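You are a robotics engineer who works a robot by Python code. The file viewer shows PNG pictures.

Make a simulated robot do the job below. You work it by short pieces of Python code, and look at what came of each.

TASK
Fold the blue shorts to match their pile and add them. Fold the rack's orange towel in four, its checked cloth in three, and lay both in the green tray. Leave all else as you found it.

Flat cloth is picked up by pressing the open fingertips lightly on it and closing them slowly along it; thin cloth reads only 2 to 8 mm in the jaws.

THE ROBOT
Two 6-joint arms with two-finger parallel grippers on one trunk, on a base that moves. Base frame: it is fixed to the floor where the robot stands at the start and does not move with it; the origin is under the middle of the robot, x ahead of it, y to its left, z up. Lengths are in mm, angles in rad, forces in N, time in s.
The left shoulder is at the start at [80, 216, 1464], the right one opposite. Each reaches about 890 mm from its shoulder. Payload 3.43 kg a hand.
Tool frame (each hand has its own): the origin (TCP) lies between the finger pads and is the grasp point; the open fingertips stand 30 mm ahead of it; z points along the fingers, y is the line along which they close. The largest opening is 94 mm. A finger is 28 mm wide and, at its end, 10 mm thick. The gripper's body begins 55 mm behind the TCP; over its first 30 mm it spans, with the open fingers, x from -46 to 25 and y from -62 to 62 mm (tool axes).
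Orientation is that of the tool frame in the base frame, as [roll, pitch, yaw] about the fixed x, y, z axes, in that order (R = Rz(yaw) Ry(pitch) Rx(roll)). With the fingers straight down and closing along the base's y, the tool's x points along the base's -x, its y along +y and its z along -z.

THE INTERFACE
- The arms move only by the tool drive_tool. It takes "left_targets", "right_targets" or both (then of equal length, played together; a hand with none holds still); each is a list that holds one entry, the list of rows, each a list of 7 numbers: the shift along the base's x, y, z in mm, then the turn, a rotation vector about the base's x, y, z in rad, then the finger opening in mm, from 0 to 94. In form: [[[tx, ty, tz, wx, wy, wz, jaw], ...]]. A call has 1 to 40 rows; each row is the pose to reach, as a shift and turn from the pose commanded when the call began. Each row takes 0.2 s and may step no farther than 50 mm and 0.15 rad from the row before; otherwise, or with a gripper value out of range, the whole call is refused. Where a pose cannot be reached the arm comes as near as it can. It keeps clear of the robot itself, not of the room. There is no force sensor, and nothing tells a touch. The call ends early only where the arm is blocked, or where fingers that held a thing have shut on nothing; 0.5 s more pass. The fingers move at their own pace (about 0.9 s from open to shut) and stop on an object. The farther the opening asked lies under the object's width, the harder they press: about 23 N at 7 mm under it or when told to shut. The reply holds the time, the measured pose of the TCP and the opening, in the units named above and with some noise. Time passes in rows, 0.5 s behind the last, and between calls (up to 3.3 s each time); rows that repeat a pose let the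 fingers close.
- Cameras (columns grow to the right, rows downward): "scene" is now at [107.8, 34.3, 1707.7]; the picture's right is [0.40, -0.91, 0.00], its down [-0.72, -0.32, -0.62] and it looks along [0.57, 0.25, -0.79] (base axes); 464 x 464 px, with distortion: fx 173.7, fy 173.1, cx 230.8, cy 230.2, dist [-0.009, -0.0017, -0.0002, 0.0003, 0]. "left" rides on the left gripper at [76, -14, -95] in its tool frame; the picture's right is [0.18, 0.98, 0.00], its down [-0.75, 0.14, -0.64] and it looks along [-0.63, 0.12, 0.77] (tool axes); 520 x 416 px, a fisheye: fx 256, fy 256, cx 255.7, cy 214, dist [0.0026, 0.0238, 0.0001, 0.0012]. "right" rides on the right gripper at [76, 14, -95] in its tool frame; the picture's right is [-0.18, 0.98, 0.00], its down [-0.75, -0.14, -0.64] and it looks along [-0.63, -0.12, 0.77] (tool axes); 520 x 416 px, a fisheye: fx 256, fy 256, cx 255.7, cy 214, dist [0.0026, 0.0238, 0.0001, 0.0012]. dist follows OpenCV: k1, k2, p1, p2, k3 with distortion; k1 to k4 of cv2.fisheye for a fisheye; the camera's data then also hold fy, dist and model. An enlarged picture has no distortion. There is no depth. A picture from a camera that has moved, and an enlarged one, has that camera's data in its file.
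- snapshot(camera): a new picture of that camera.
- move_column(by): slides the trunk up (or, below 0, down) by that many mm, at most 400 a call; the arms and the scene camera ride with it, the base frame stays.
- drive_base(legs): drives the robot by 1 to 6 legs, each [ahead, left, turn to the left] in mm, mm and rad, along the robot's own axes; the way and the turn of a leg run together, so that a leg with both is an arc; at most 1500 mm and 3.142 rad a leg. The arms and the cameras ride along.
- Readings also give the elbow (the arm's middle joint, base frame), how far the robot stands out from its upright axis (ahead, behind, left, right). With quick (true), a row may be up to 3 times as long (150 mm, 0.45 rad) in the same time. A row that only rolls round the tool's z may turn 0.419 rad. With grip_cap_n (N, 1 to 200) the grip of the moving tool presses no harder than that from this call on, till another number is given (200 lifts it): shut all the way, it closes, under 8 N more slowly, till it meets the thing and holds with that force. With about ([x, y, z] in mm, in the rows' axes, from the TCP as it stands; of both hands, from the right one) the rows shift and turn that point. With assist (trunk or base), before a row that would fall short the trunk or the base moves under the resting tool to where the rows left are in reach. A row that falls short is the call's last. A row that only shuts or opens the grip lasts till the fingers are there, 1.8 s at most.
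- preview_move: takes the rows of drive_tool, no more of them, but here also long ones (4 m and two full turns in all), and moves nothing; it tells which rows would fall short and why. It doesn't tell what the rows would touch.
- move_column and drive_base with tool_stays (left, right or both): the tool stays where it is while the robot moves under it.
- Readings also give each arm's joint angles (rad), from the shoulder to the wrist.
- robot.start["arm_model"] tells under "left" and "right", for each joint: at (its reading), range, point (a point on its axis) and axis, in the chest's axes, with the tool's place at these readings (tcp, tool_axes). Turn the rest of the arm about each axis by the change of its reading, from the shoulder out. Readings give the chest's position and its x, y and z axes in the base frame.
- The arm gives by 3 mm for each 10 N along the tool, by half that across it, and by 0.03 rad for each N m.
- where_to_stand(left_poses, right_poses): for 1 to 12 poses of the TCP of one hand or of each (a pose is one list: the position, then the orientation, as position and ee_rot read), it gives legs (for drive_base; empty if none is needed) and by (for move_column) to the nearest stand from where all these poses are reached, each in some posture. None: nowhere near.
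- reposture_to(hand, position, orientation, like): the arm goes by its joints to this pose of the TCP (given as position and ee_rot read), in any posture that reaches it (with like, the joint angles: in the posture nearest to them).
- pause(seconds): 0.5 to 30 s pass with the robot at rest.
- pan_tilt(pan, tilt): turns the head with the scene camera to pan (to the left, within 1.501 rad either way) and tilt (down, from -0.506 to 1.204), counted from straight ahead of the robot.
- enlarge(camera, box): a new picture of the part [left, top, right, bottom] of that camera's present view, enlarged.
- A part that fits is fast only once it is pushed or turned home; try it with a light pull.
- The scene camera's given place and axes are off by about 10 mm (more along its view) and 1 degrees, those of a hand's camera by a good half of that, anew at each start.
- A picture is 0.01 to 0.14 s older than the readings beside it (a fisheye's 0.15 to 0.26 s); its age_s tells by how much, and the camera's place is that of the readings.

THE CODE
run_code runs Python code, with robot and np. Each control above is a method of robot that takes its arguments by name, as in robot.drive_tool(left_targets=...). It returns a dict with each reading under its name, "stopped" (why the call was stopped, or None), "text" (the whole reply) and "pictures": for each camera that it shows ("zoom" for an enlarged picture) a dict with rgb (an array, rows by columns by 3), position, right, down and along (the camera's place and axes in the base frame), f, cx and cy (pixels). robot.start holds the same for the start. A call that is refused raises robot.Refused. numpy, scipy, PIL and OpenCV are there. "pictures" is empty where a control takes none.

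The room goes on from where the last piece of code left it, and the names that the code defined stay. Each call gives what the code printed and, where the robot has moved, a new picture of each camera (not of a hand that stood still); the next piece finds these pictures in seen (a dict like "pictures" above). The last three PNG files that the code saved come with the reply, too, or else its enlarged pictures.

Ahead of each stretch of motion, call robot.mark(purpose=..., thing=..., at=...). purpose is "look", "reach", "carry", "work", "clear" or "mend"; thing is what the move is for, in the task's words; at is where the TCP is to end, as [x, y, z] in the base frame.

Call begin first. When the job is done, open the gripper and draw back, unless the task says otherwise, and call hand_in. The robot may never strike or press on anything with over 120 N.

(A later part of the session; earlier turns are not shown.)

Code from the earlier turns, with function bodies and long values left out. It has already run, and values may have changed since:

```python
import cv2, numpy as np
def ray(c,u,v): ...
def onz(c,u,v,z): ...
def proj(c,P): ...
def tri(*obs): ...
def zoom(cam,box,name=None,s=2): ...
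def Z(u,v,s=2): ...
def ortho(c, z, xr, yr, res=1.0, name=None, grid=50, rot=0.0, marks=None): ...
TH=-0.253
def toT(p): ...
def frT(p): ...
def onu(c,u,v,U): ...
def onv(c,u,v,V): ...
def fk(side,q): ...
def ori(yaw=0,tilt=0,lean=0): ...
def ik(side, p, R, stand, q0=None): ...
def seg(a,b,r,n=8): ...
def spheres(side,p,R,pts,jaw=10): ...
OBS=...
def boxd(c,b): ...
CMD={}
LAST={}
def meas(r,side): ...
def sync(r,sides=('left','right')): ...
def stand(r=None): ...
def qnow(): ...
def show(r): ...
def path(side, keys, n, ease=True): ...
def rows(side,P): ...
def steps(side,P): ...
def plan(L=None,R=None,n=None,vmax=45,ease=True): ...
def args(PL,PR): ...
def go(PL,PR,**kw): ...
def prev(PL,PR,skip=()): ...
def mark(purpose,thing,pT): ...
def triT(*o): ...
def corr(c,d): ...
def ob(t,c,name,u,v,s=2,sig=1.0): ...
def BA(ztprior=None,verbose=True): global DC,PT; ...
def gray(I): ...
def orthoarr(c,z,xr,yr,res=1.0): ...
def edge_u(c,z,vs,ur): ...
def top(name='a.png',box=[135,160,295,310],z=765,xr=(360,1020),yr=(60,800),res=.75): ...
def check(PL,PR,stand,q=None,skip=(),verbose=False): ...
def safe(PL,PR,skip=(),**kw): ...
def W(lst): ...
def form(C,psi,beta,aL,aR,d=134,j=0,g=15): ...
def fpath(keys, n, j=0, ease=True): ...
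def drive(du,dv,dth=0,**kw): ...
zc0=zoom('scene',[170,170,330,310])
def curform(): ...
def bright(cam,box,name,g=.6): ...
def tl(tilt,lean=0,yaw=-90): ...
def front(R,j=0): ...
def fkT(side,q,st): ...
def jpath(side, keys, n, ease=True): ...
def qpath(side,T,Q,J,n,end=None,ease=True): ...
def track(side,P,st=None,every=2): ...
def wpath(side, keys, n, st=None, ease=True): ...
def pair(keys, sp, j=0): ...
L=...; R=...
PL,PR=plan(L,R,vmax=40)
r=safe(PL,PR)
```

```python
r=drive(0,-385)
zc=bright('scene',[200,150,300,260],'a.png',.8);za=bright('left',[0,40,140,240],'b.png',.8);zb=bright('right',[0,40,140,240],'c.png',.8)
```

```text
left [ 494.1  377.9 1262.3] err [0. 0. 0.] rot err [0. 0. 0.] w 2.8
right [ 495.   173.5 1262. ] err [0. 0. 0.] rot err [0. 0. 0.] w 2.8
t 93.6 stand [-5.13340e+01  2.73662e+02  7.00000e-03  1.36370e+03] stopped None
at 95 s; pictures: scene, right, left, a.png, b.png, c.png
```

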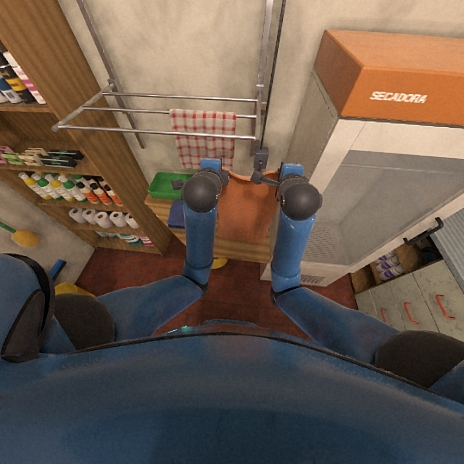

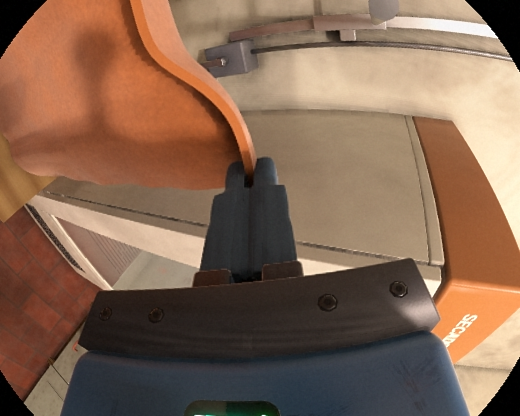

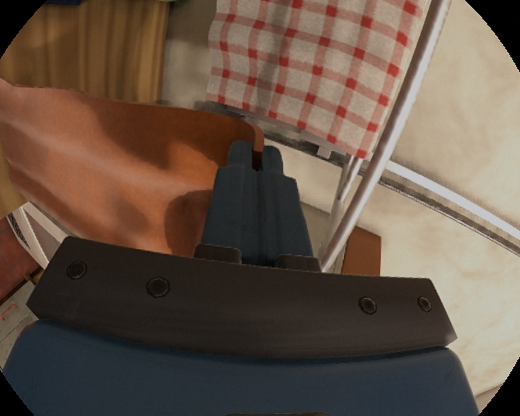

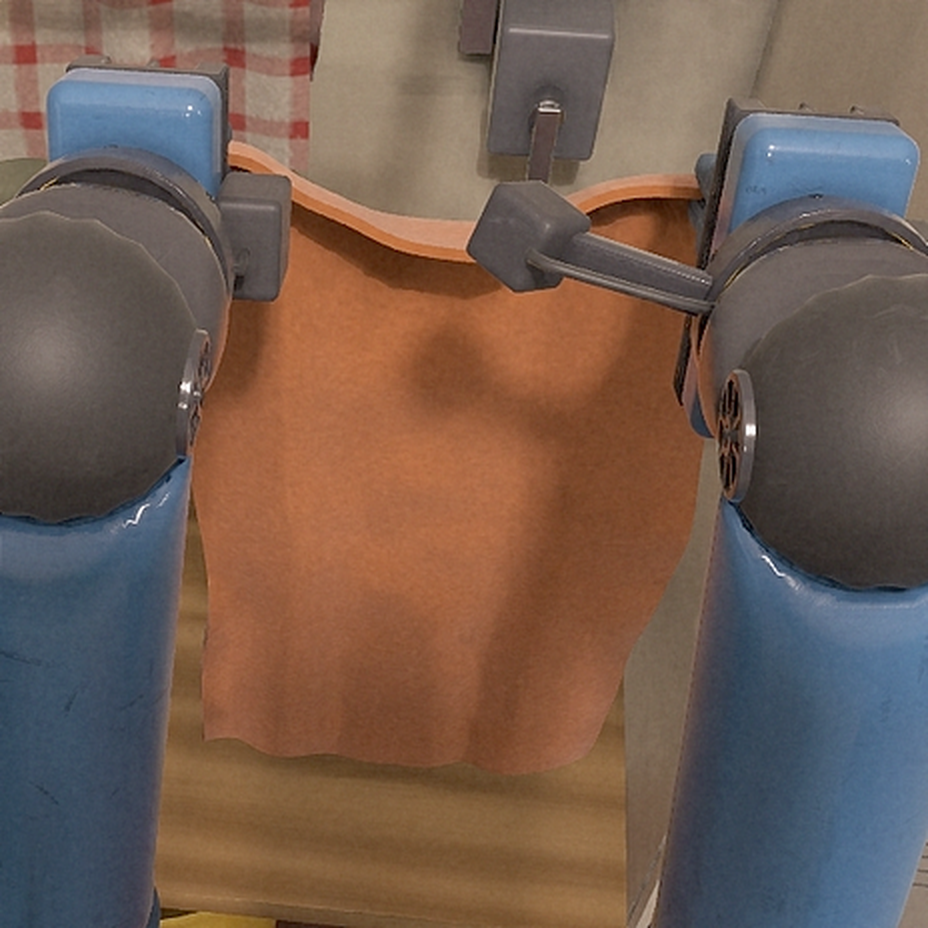

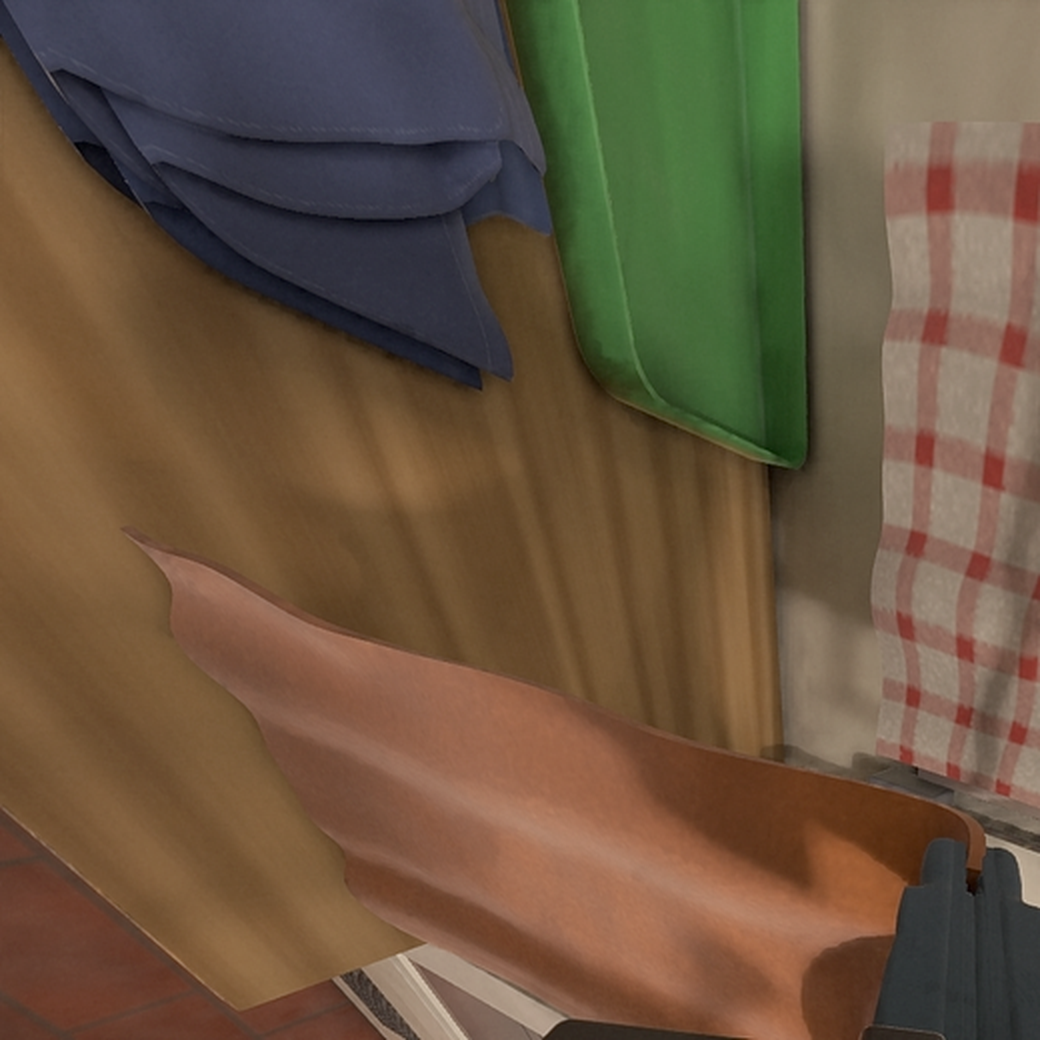

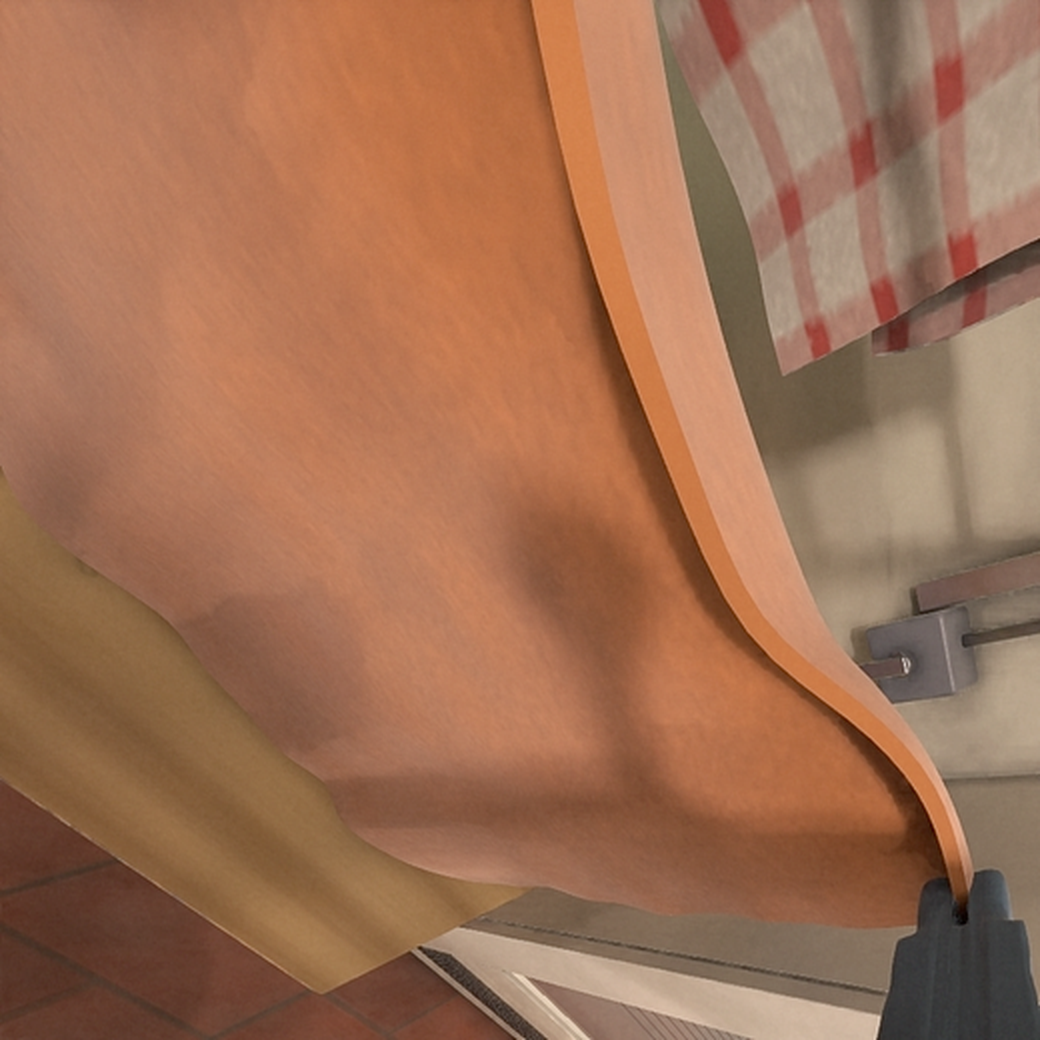

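```python
print('L',triT((zc,*Z(205,738)),(za,*Z(122,527))),'R',triT((zc,*Z(585,755)),(za,*Z(350,895)),(zb,*Z(370,845))))
print('mid',triT((zc,*Z(470,766)),(za,*Z(335,845)),(zb,*Z(325,785))))
```

```text
L (array([516.9, 396.8, 816.3]), [0.4, 0.4]) R (array([509.6, 189. , 820.8]), [33.7, 19.1, 15.1])
mid (array([514.3, 235.3, 810.9]), [7.6, 3.5, 4.2])
at 95 s; pictures: none, as the robot has not moved
```

```python
def tips(keys,vc,sp,j=0):
    # keys: (t,u_tip,z_tip,tilt)
    return pair([(t,u-30*np.sin(np.radians(a)),vc,z+30*np.cos(np.radians(a)),a) for t,u,z,a in keys],sp,j)
mark('work','orange towel',[600,380,895])
L,R=tips([(.12,516,1203,66),(.22,552,1178,66),(.42,636,1105,68),(.62,728,1005,72),(.70,743,978,72),(.80,705,955,70),(1,630,885,66)],276,211)
PL,PR=plan(L,R,vmax=27)
r=safe(PL,PR)
if r:
    zc=bright('scene',[200,170,300,270],'a.png',.8);ortho(zc,764,(420,850),(100,500),.5,'b.png',grid=25,rot=TH)
```

```text
near: {('left', 'check'): (29, 'body', 21)}
rows 35 every row is in reach
left [601.9 385.5 897.3] err [-0.7  4.   0.1] rot err [-0.002 -0.006  0.002] w 2.8
right [601.9 174.5 897.3] err [-0.7  4.   0.1] rot err [-0.005 -0.004 -0.002] w 2.8
t 103.2 stand [-5.16610e+01  2.78122e+02  2.00000e-03  1.36370e+03] stopped None
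["left joints allow a turn about the tool's z of: [1.92, -4.014]", "right joints allow a turn about the tool's z of: [0.873, -5.061]"]
at 103 s; pictures: scene, right, left, a.png, b.png
```

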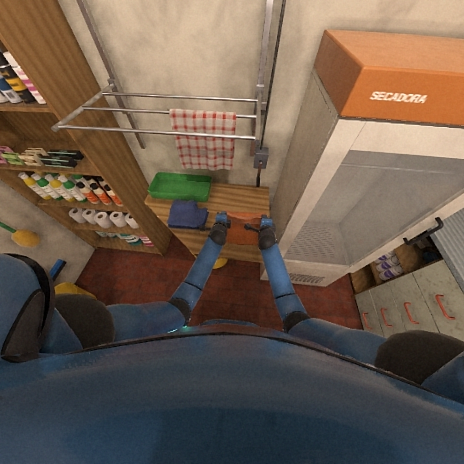

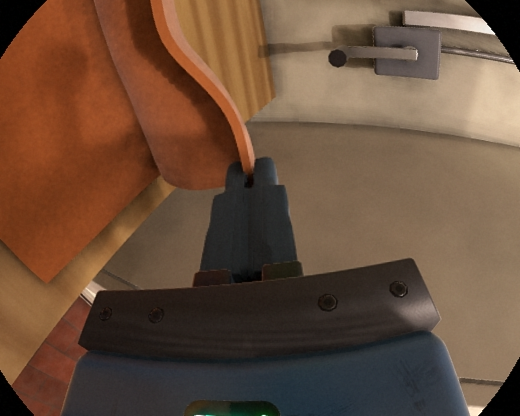

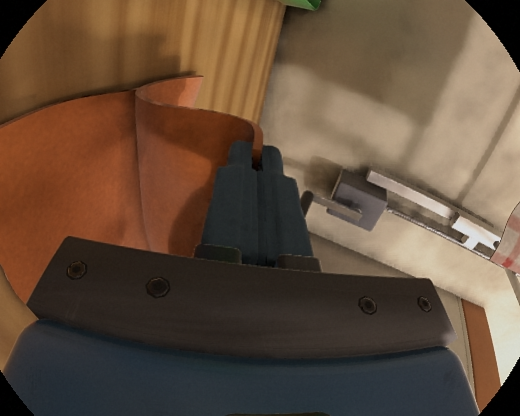

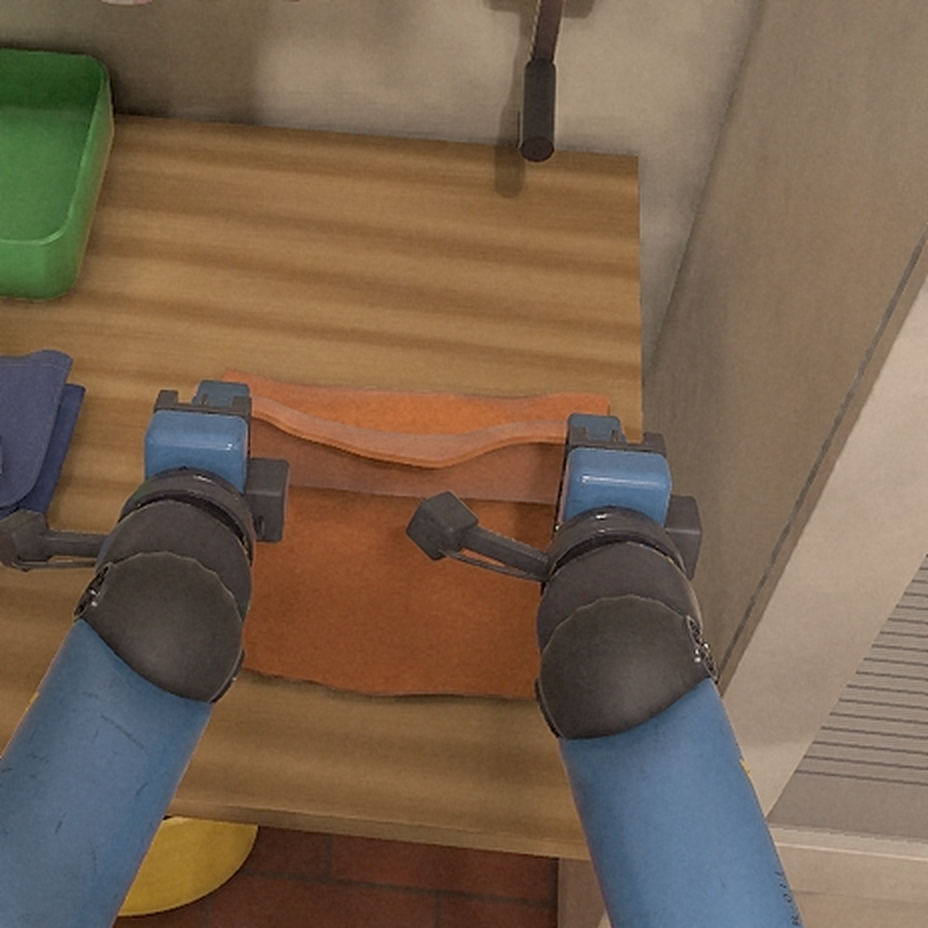

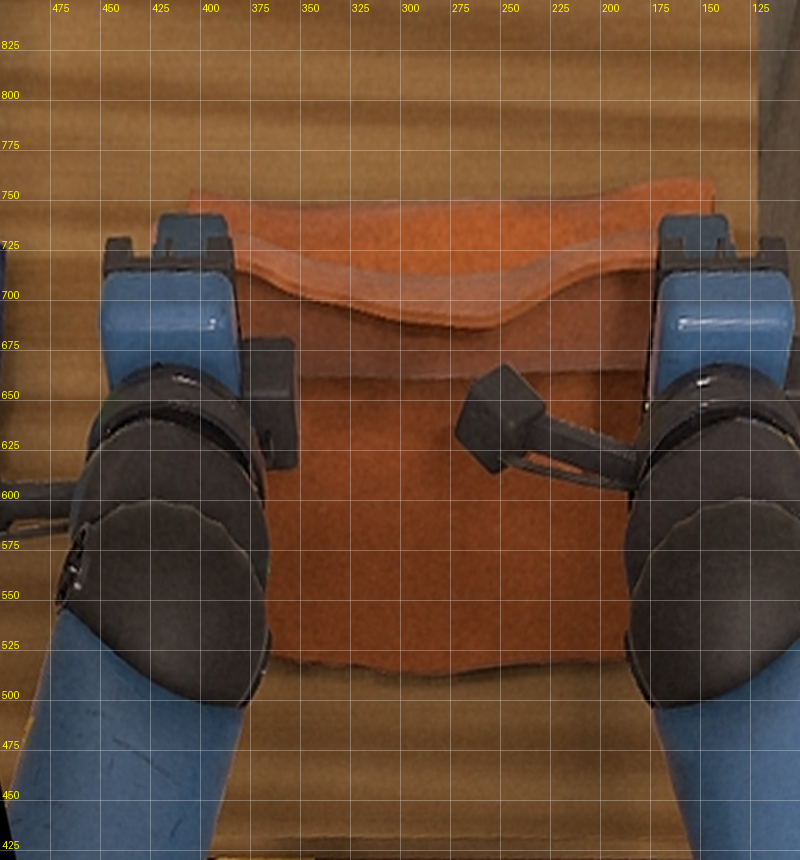

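```python
sync(LAST['r']);CMD['left'][1]=tl(66);CMD['right'][1]=tl(66)
cr=corr(seen['right'],DC['right']);print('near R',toT(onz(cr,49,283,763)))
za=bright('left',[0,60,150,330],'a.png',.8);ortho(za,764,(420,850),(100,500),.5,'b.png',grid=25,rot=TH)
zb=bright('right',[0,60,240,330],None or 'c.png',.8);ortho(zb,764,(420,850),(100,500),.5,'c.png',grid=25,rot=TH)
```

```text
near R [521.5 151.8 763. ]
at 103 s; pictures: a.png, b.png, c.png
```

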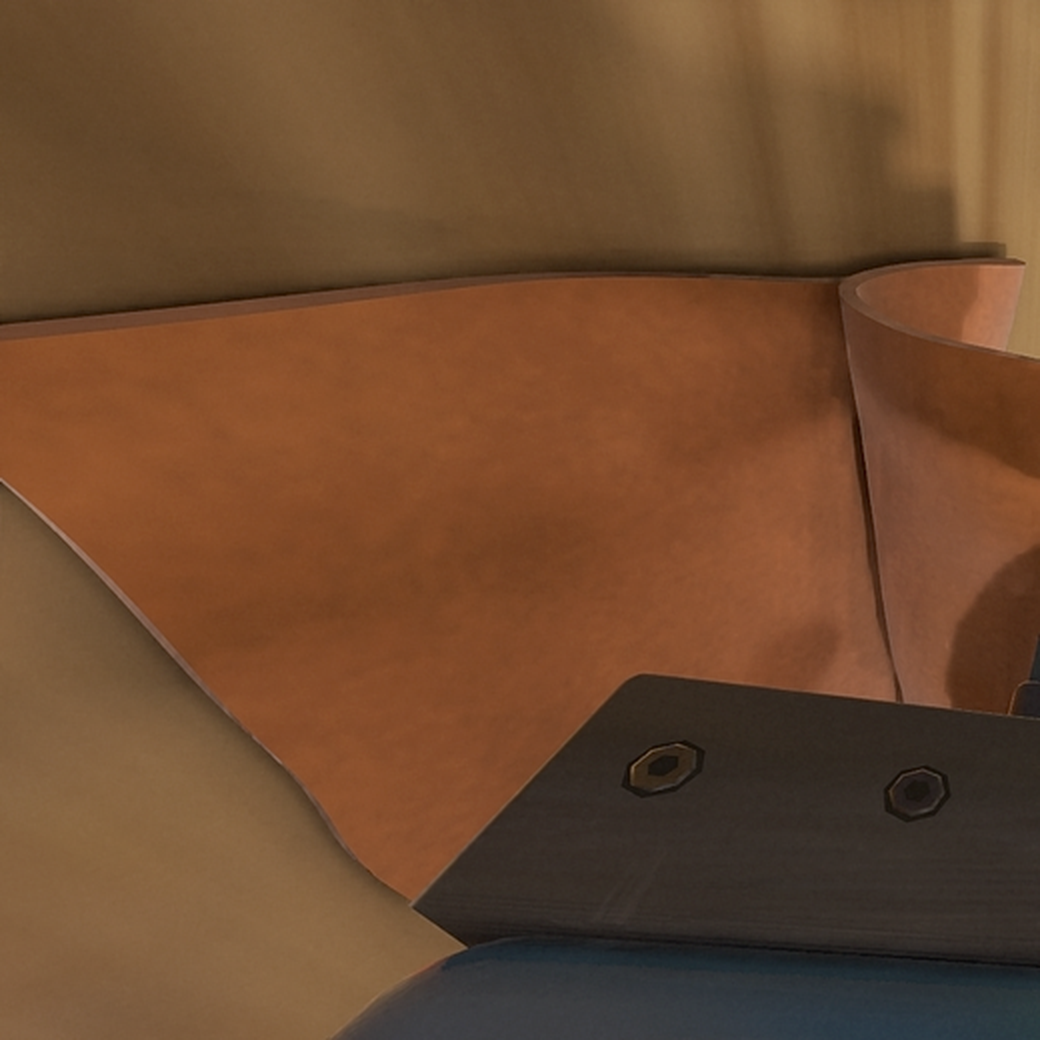

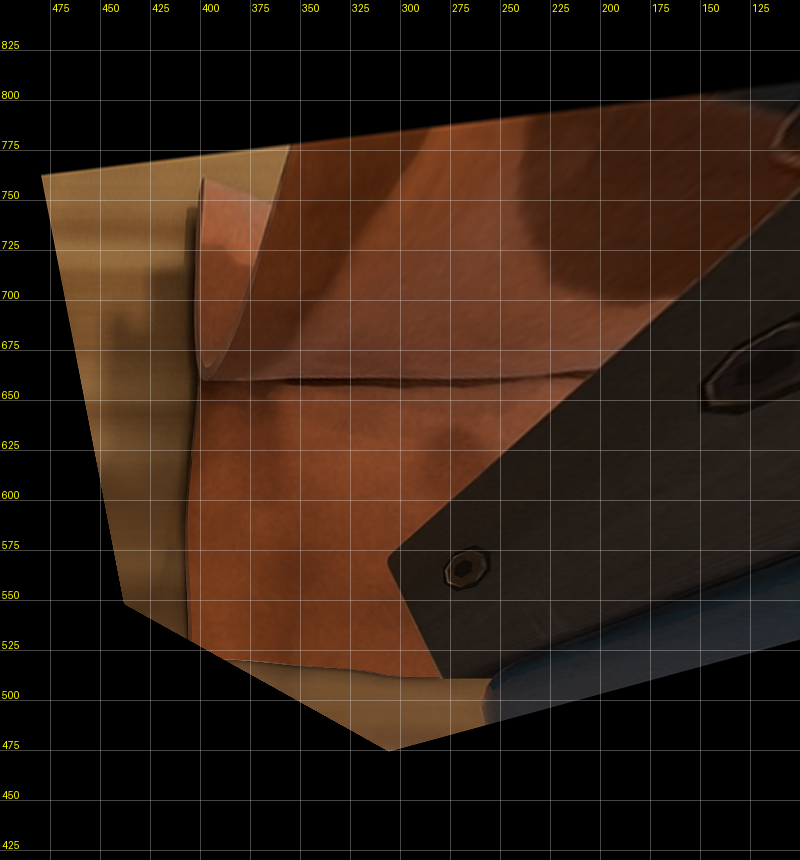

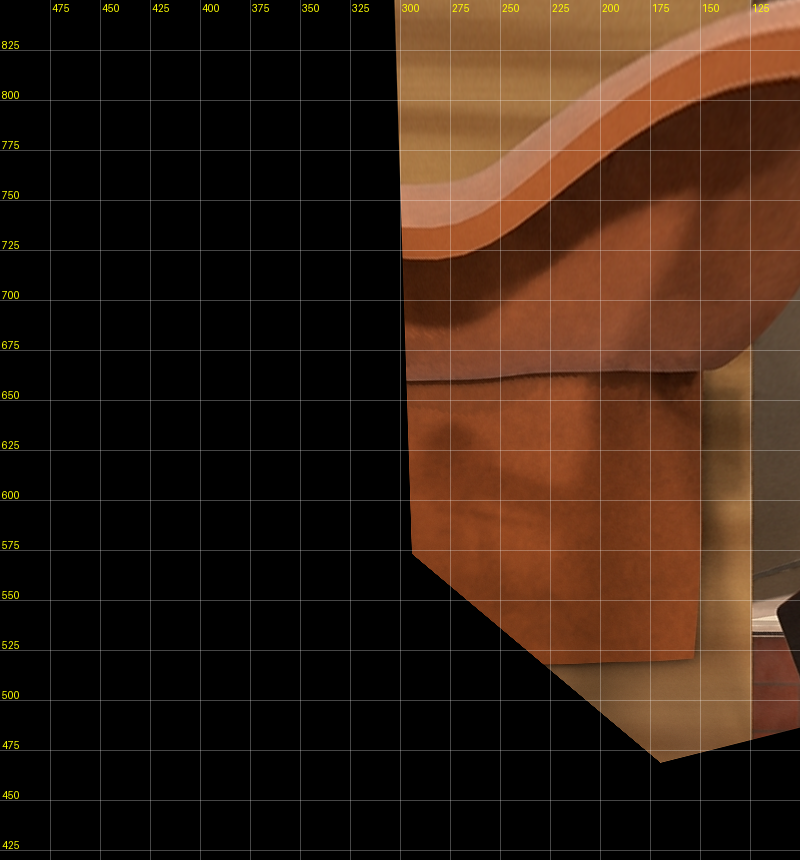

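```python
mark('work','orange towel',[512,387,797])
L,R=tips([(.5,574,826,62),(1,537,782,58)],278.5,217)
PL,PR=plan(L,R,n=8)
r=safe(PL,PR)
if r:
    za=bright('left',[40,0,340,260],'a.png',.8);zb=bright('right',[40,0,340,260],'b.png',.8);zc=corr(zoom('scene',[200,180,290,270]),DC['scene']);ortho(zc,768,(420,850),(100,500),.5,'c.png',grid=25,rot=TH)
```

```text
near: {('left', 'table'): (18, 'body', 7), ('right', 'table'): (18, 'body', 7)}
rows 8 every row is in reach
left [511.5 387.2 797.9] err [-0.1  0.2  0. ] rot err [-0.004 -0.001  0.003] w 2.8
right [511.5 170.  797.7] err [-0.  -0.  -0.2] rot err [-0.007 -0.007 -0.002] w 2.8
t 105.5 stand [-5.16610e+01  2.78122e+02  2.00000e-03  1.36370e+03] stopped None
["left joints allow a turn about the tool's z of: [2.094, -3.84]", "right joints allow a turn about the tool's z of: [0.698, -5.236]"]
at 106 s; pictures: scene, right, left, a.png, b.png, c.png
```

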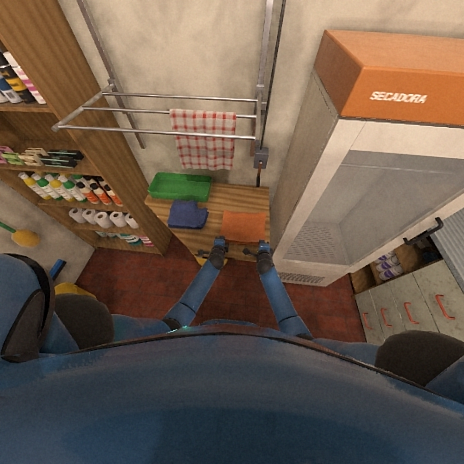

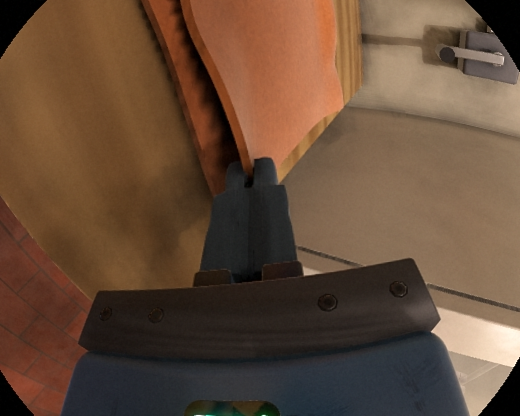

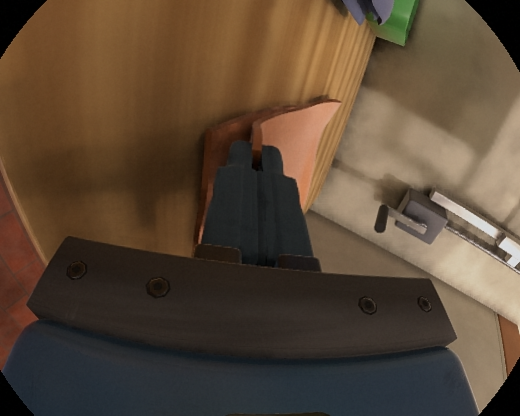

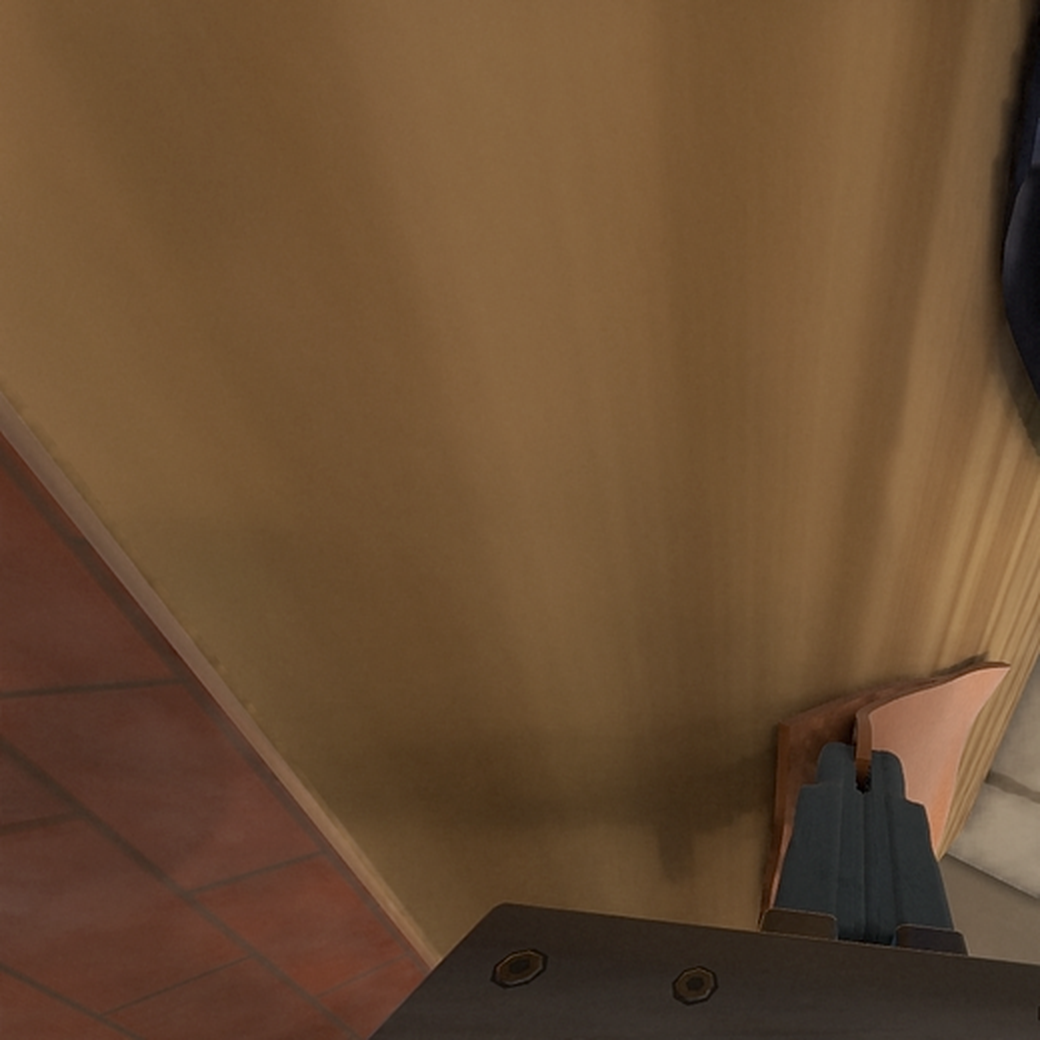

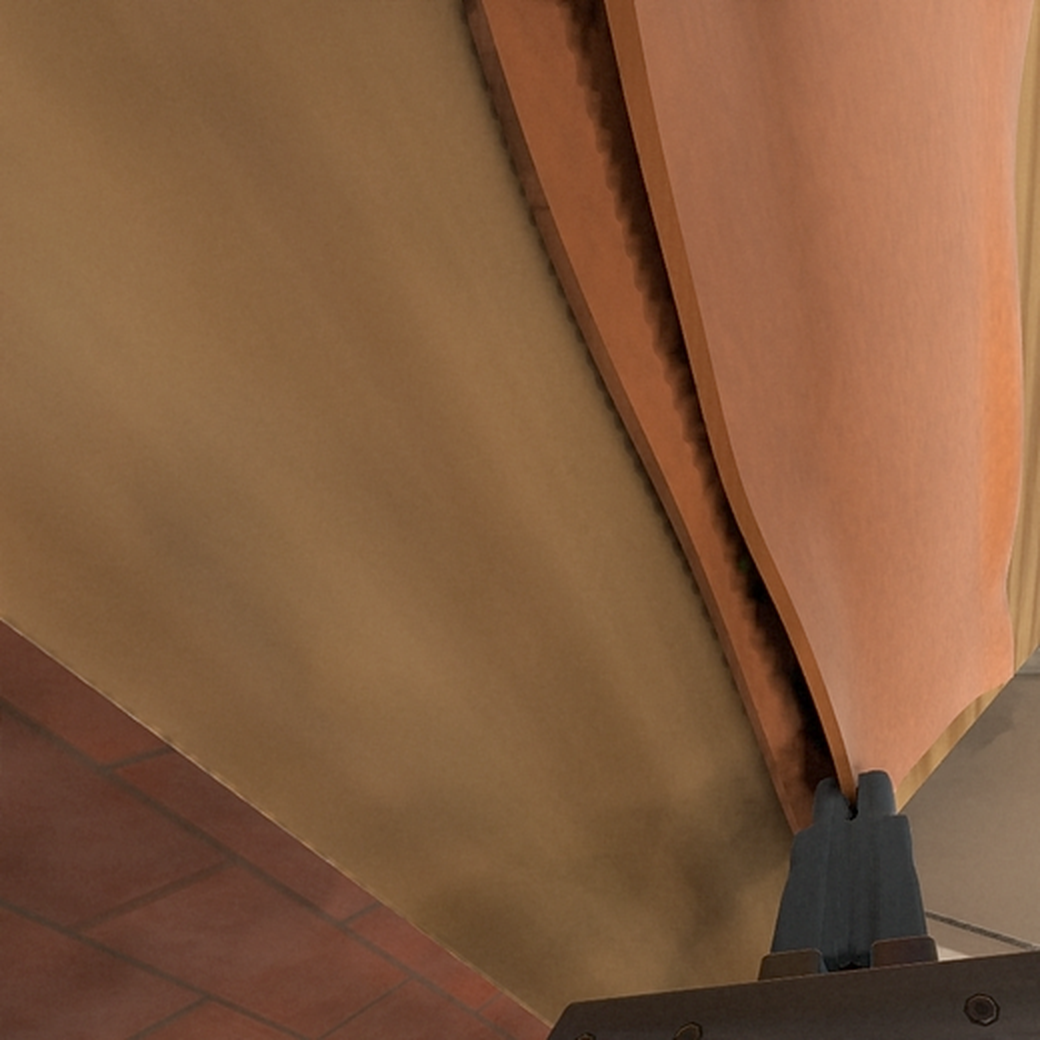

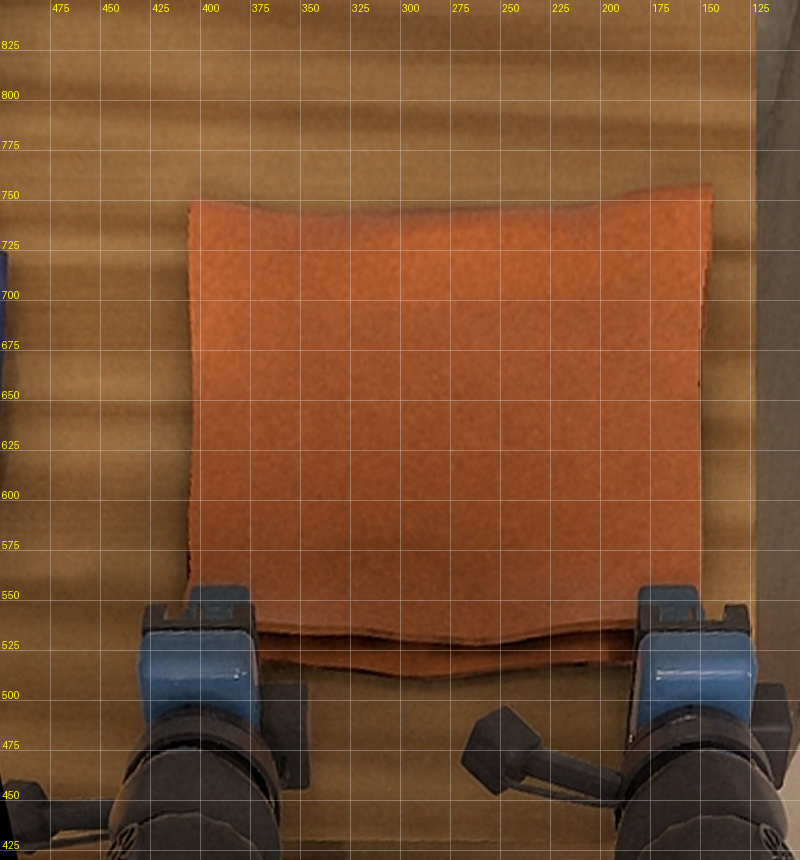

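```python
mark('clear','orange towel',[475,387,806])
L,R=tips([(1,532,782,58)],278.5,217);PL,PR=plan(L,R,n=1)
for u,z,j in ((531,785,14),(530,786,14),(515,787,14),(497,790,16)):
    L,R=tips([(1,u,z,58)],278.5,217,j);PL+=W([L[0][1:]]);PR+=W([R[0][1:]])
r=safe(PL,PR)
zc=corr(zoom('scene',[200,180,290,270]),DC['scene']);ortho(zc,767,(420,850),(100,500),.5,'c.png',grid=25,rot=TH)
zt0=zoom('scene',[140,160,230,250],'a.png');zt1=corr(zt0,DC['scene'])
print('bucket',triT((corr(zc0,DC['scene']),*Z(470,744)),(zt1,*Z(830,900))))
ortho(zt1,825,(740,1040),(480,950),.5,'b.png',grid=25,rot=TH)
```

```text
near: {('left', 'table'): (18, 'body', 0), ('right', 'table'): (18, 'body', 0)}
rows 5 every row is in reach
left [471.5 387.3 806.2] err [-0.1  0.3  0.3] rot err [-0.004 -0.001  0.003] w 16.8
right [471.4 169.9 806.8] err [-0.2 -0.1  0.9] rot err [-0.007 -0.005 -0.002] w 16.8
t 107.5 stand [-5.22920e+01  2.78166e+02  2.00000e-03  1.36370e+03] stopped None
["left joints allow a turn about the tool's z of: [2.269, -3.665]", "right joints allow a turn about the tool's z of: [0.524, -5.411]"]
bucket (array([589.8, 495.5, 425.6]), [92.8, 92.8])
at 108 s; pictures: scene, right, left, c.png, a.png, b.png
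```

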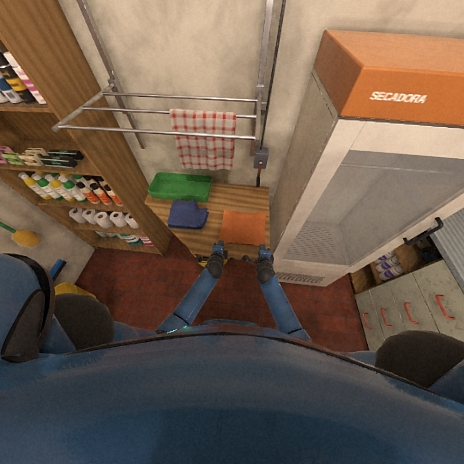

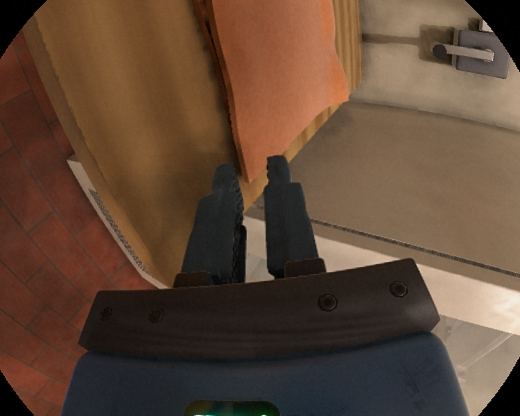

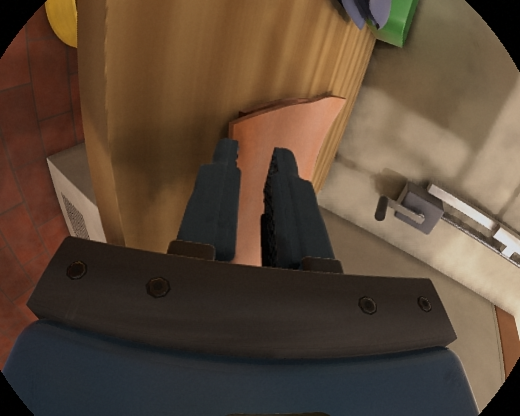

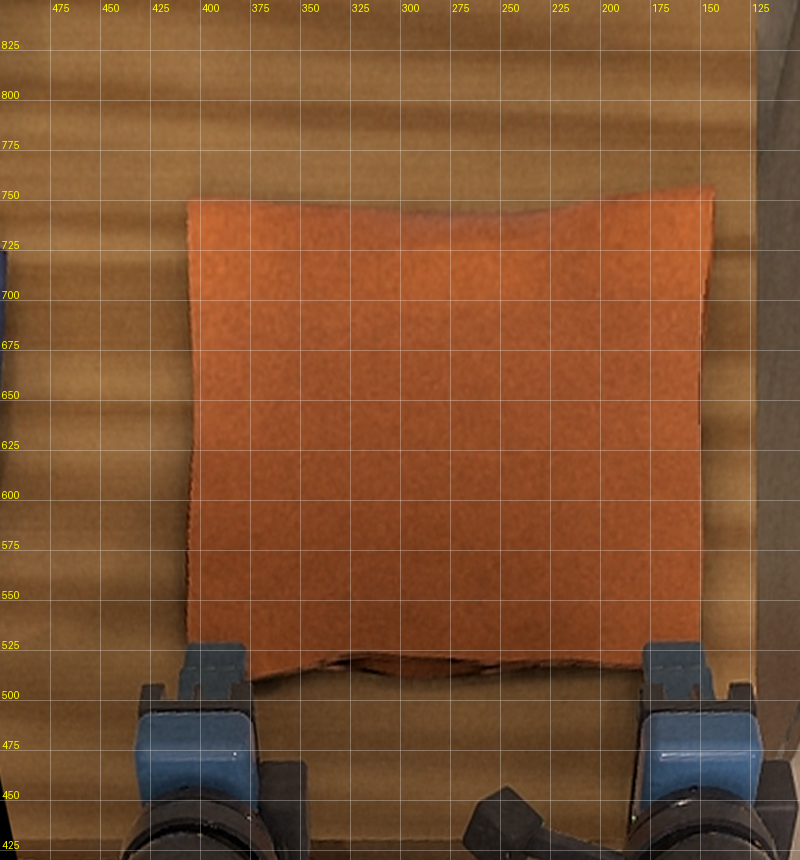

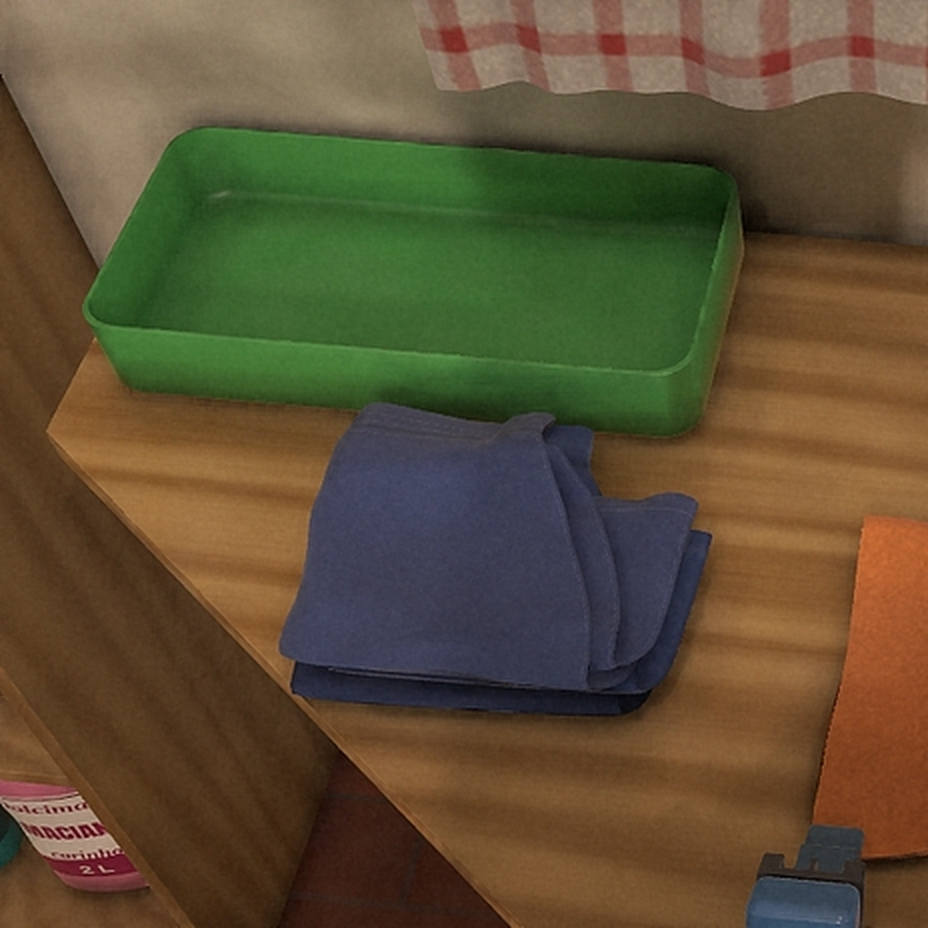

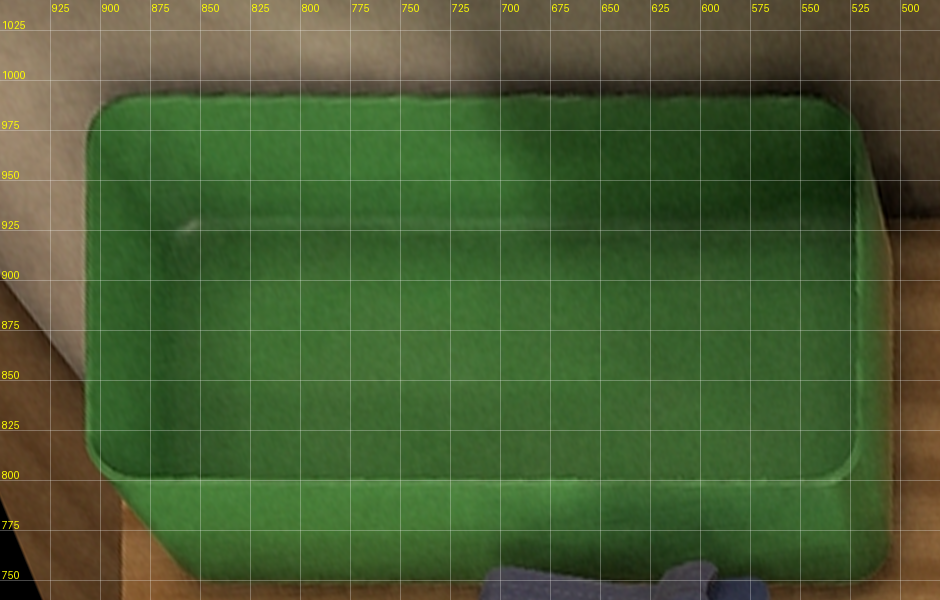

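```python
mark('reach','orange towel',[537,277,794])
du,dv=167,-40
L=[(.2,[452,385,830],tl(54),20),(1,[537-du,277-dv,850],ori(0,25),54)]
R=[(.2,[462,175,835],tl(52),20),(.6,[520,240,858],ori(-45,26),40),(1,[716-du,277-dv,850],ori(0,8),54)]
PL,PR=plan(L,R);st=stand()
ok=check([([537,277,850],ori(0,25)),([537,277,794],ori(0,25))],[([716,277,850],ori(0,8)),([716,277,794],ori(0,8))],(st[0]+du,st[1]+dv,0,st[3]),verbose=True)
r=safe(PL,PR) if ok else None
if r:
    r=drive(du,dv)
```

```text
left 0 [-0.6  -0.12  0.    1.92 -0.24 -1.44  0.59] elbow [ 189.  458. 1000.]
  right 0 [-0.48  0.61  0.    0.97 -0.06 -1.46  0.48] elbow [ 405.  131. 1087.]
  left 1 [-0.6  -0.12  0.    1.75 -0.25 -1.27  0.64] elbow [ 188.  458. 1000.]
  right 1 [-0.48  0.67  0.    0.69 -0.07 -1.23  0.5 ] elbow [ 419.  138. 1102.]
  near: {('right', 'check'): (21, 'wrist', 0), ('L', 'R'): (18, 'wrist-fore', 0)}
  near: {('L', 'R'): (18, 'wrist-fore', 18)}
rows 19 every row is in reach
left [370.  316.8 849.5] err [-0.  -0.2 -0.5] rot err [-0.001  0.     0.003] w 52.8
right [549.4 316.9 850.2] err [ 0.4 -0.1  0.2] rot err [ 0.002 -0.     0.006] w 54.8
t 111.9 stand [-5.15390e+01  2.78051e+02  2.00000e-03  1.36370e+03] stopped None
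["left joints allow a turn about the tool's z of: [3.491, -2.269]", "right joints allow a turn about the tool's z of: [2.443, -3.491]"]
left [535.9 277.4 850.6] err [0. 0. 0.] rot err [0. 0. 0.] w 52.8
right [714.8 277.4 851.1] err [0. 0. 0.] rot err [0. 0. 0.] w 54.8
t 114.1 stand [1.1327e+02 2.3865e+02 6.0000e-03 1.3637e+03] stopped None
at 114 s; pictures: scene, right, left
```

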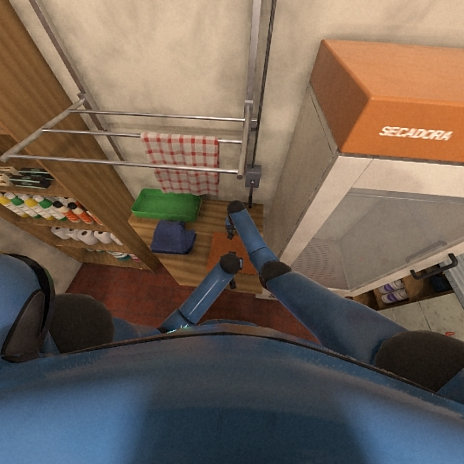

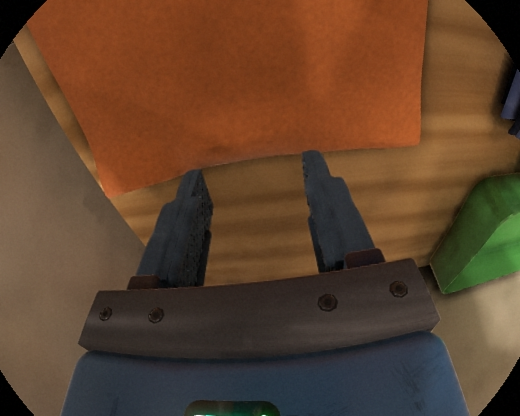

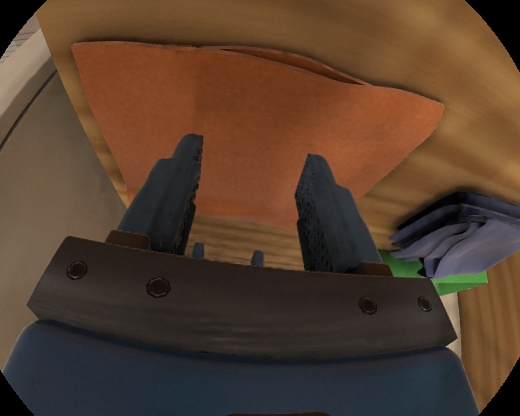

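```python
cl,cr=corr(seen['left'],DC['left']),corr(seen['right'],DC['right'])
P=[toT(onz(cl,72,44,766)),toT(onz(cl,444,104,766)),toT(onz(cr,108,197,770)),toT(onz(cr,420,145,770)),toT(onz(cl,245,50,767)),toT(onz(cr,262,156,772))];print(P)
vm=np.mean([p[1] for p in P[:4]]);print(vm)
if abs(vm-277)<6:
    PL,PR=plan([(1,[537,vm,794],ori(0,25),54)],[(1,[715,vm,793.5],ori(0,8),54)],n=5)
    r=safe(PL,PR)
    if r and min(meas(r,s)[0][2]-CMD[s][0][2] for s in CMD)>1:
        mark('work','orange towel',[537,vm,794])
        PL=W([([537,vm,794],ori(0,25),j) for j in (42,30,18,0)]);PR=W([([715,vm,793.5],ori(0,8),j) for j in (42,30,18,0)])
        r=go(PL,PR)
```

```text
[array([514.1, 148.1, 766. ]), array([503.9, 402.9, 766. ]), array([750.7, 127.9, 770. ]), array([744.7, 418.7, 770. ]), array([511.6, 262.7, 767. ]), array([737. , 281.7, 772. ])]
274.4
  near: {('right', 'check'): (26, 'wrist', 0), ('L', 'R'): (20, 'wrist-fore', 0)}
rows 5 every row is in reach
left [537.9 274.3 798.9] err [ 0.9 -0.1  4.9] rot err [-0.001 -0.009  0.001] w 52.8
right [716.4 275.  797.8] err [1.4 0.6 4.3] rot err [ 0.004 -0.    -0.001] w 51.6
t 115.9 stand [1.12348e+02 2.38618e+02 8.00000e-03 1.36380e+03] stopped None
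["left joints allow a turn about the tool's z of: [3.665, -2.269]", "right joints allow a turn about the tool's z of: [2.443, -3.491]"]
left [538.5 272.9 800.7] err [ 1.5 -1.5  6.7] rot err [-0.003 -0.014  0.002] w 18.6
right [716.7 275.9 798.8] err [1.7 1.5 5.3] rot err [-0.004  0.002 -0.   ] w 17.2
t 119.0 stand [1.13879e+02 2.38291e+02 6.00000e-03 1.36350e+03] stopped stopped in row 3 (left hand): the held thing left the tool; the commanded pose is now the measured one
["left joints allow a turn about the tool's z of: [3.665, -2.269]", "right joints allow a turn about the tool's z of: [2.443, -3.491]", 'stopped in row 3 (left hand): the held thing left the tool; the commanded pose is now the measured one']
at 119 s; pictures: scene, right, left
```

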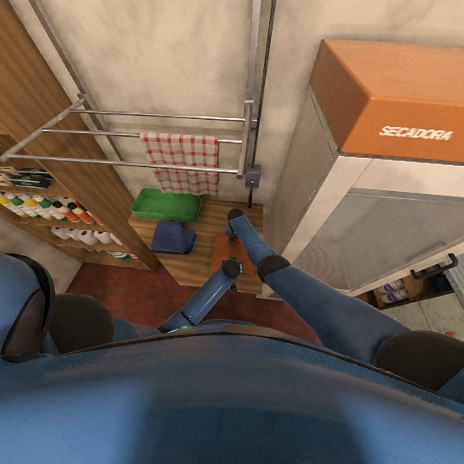

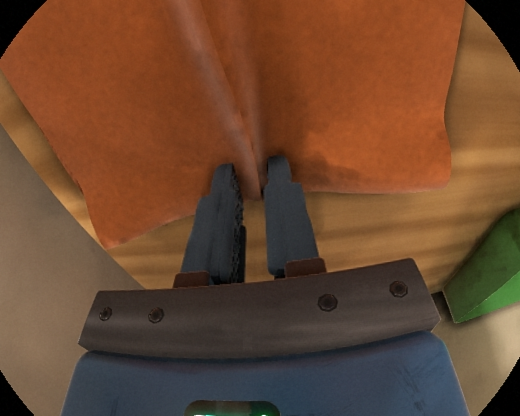

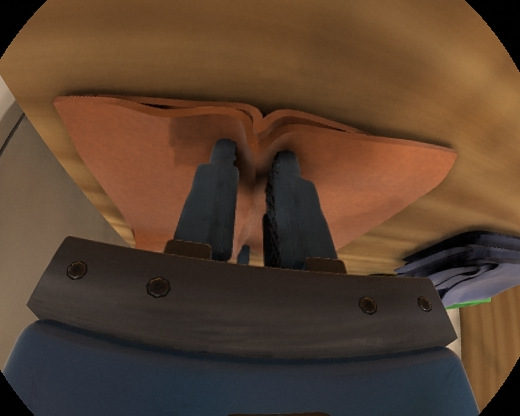

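```python
sync(LAST['r'])
pl,pr=CMD['left'][0]+[0,0,-2],CMD['right'][0]+[0,0,-2]
r=go(W([(pl,ori(0,25),0)]*2),W([(pr,ori(0,8),0)]*2))
za=bright('left',[150,60,360,220],'a.png',.8);zb=bright('right',[150,60,360,240],'b.png',.8)
```

```text
left [538.9 272.6 800.3] err [ 0.4 -0.3  1.6] rot err [-0.001  0.     0.003] w 10.8
right [717.2 276.4 798.4] err [0.6 0.6 1.6] rot err [ 0.006 -0.003  0.   ] w 7.6
t 120.3 stand [1.13054e+02 2.38284e+02 6.00000e-03 1.36380e+03] stopped None
["left joints allow a turn about the tool's z of: [3.491, -2.269]", "right joints allow a turn about the tool's z of: [2.443, -3.491]"]
at 120 s; pictures: scene, right, left, a.png, b.png
```

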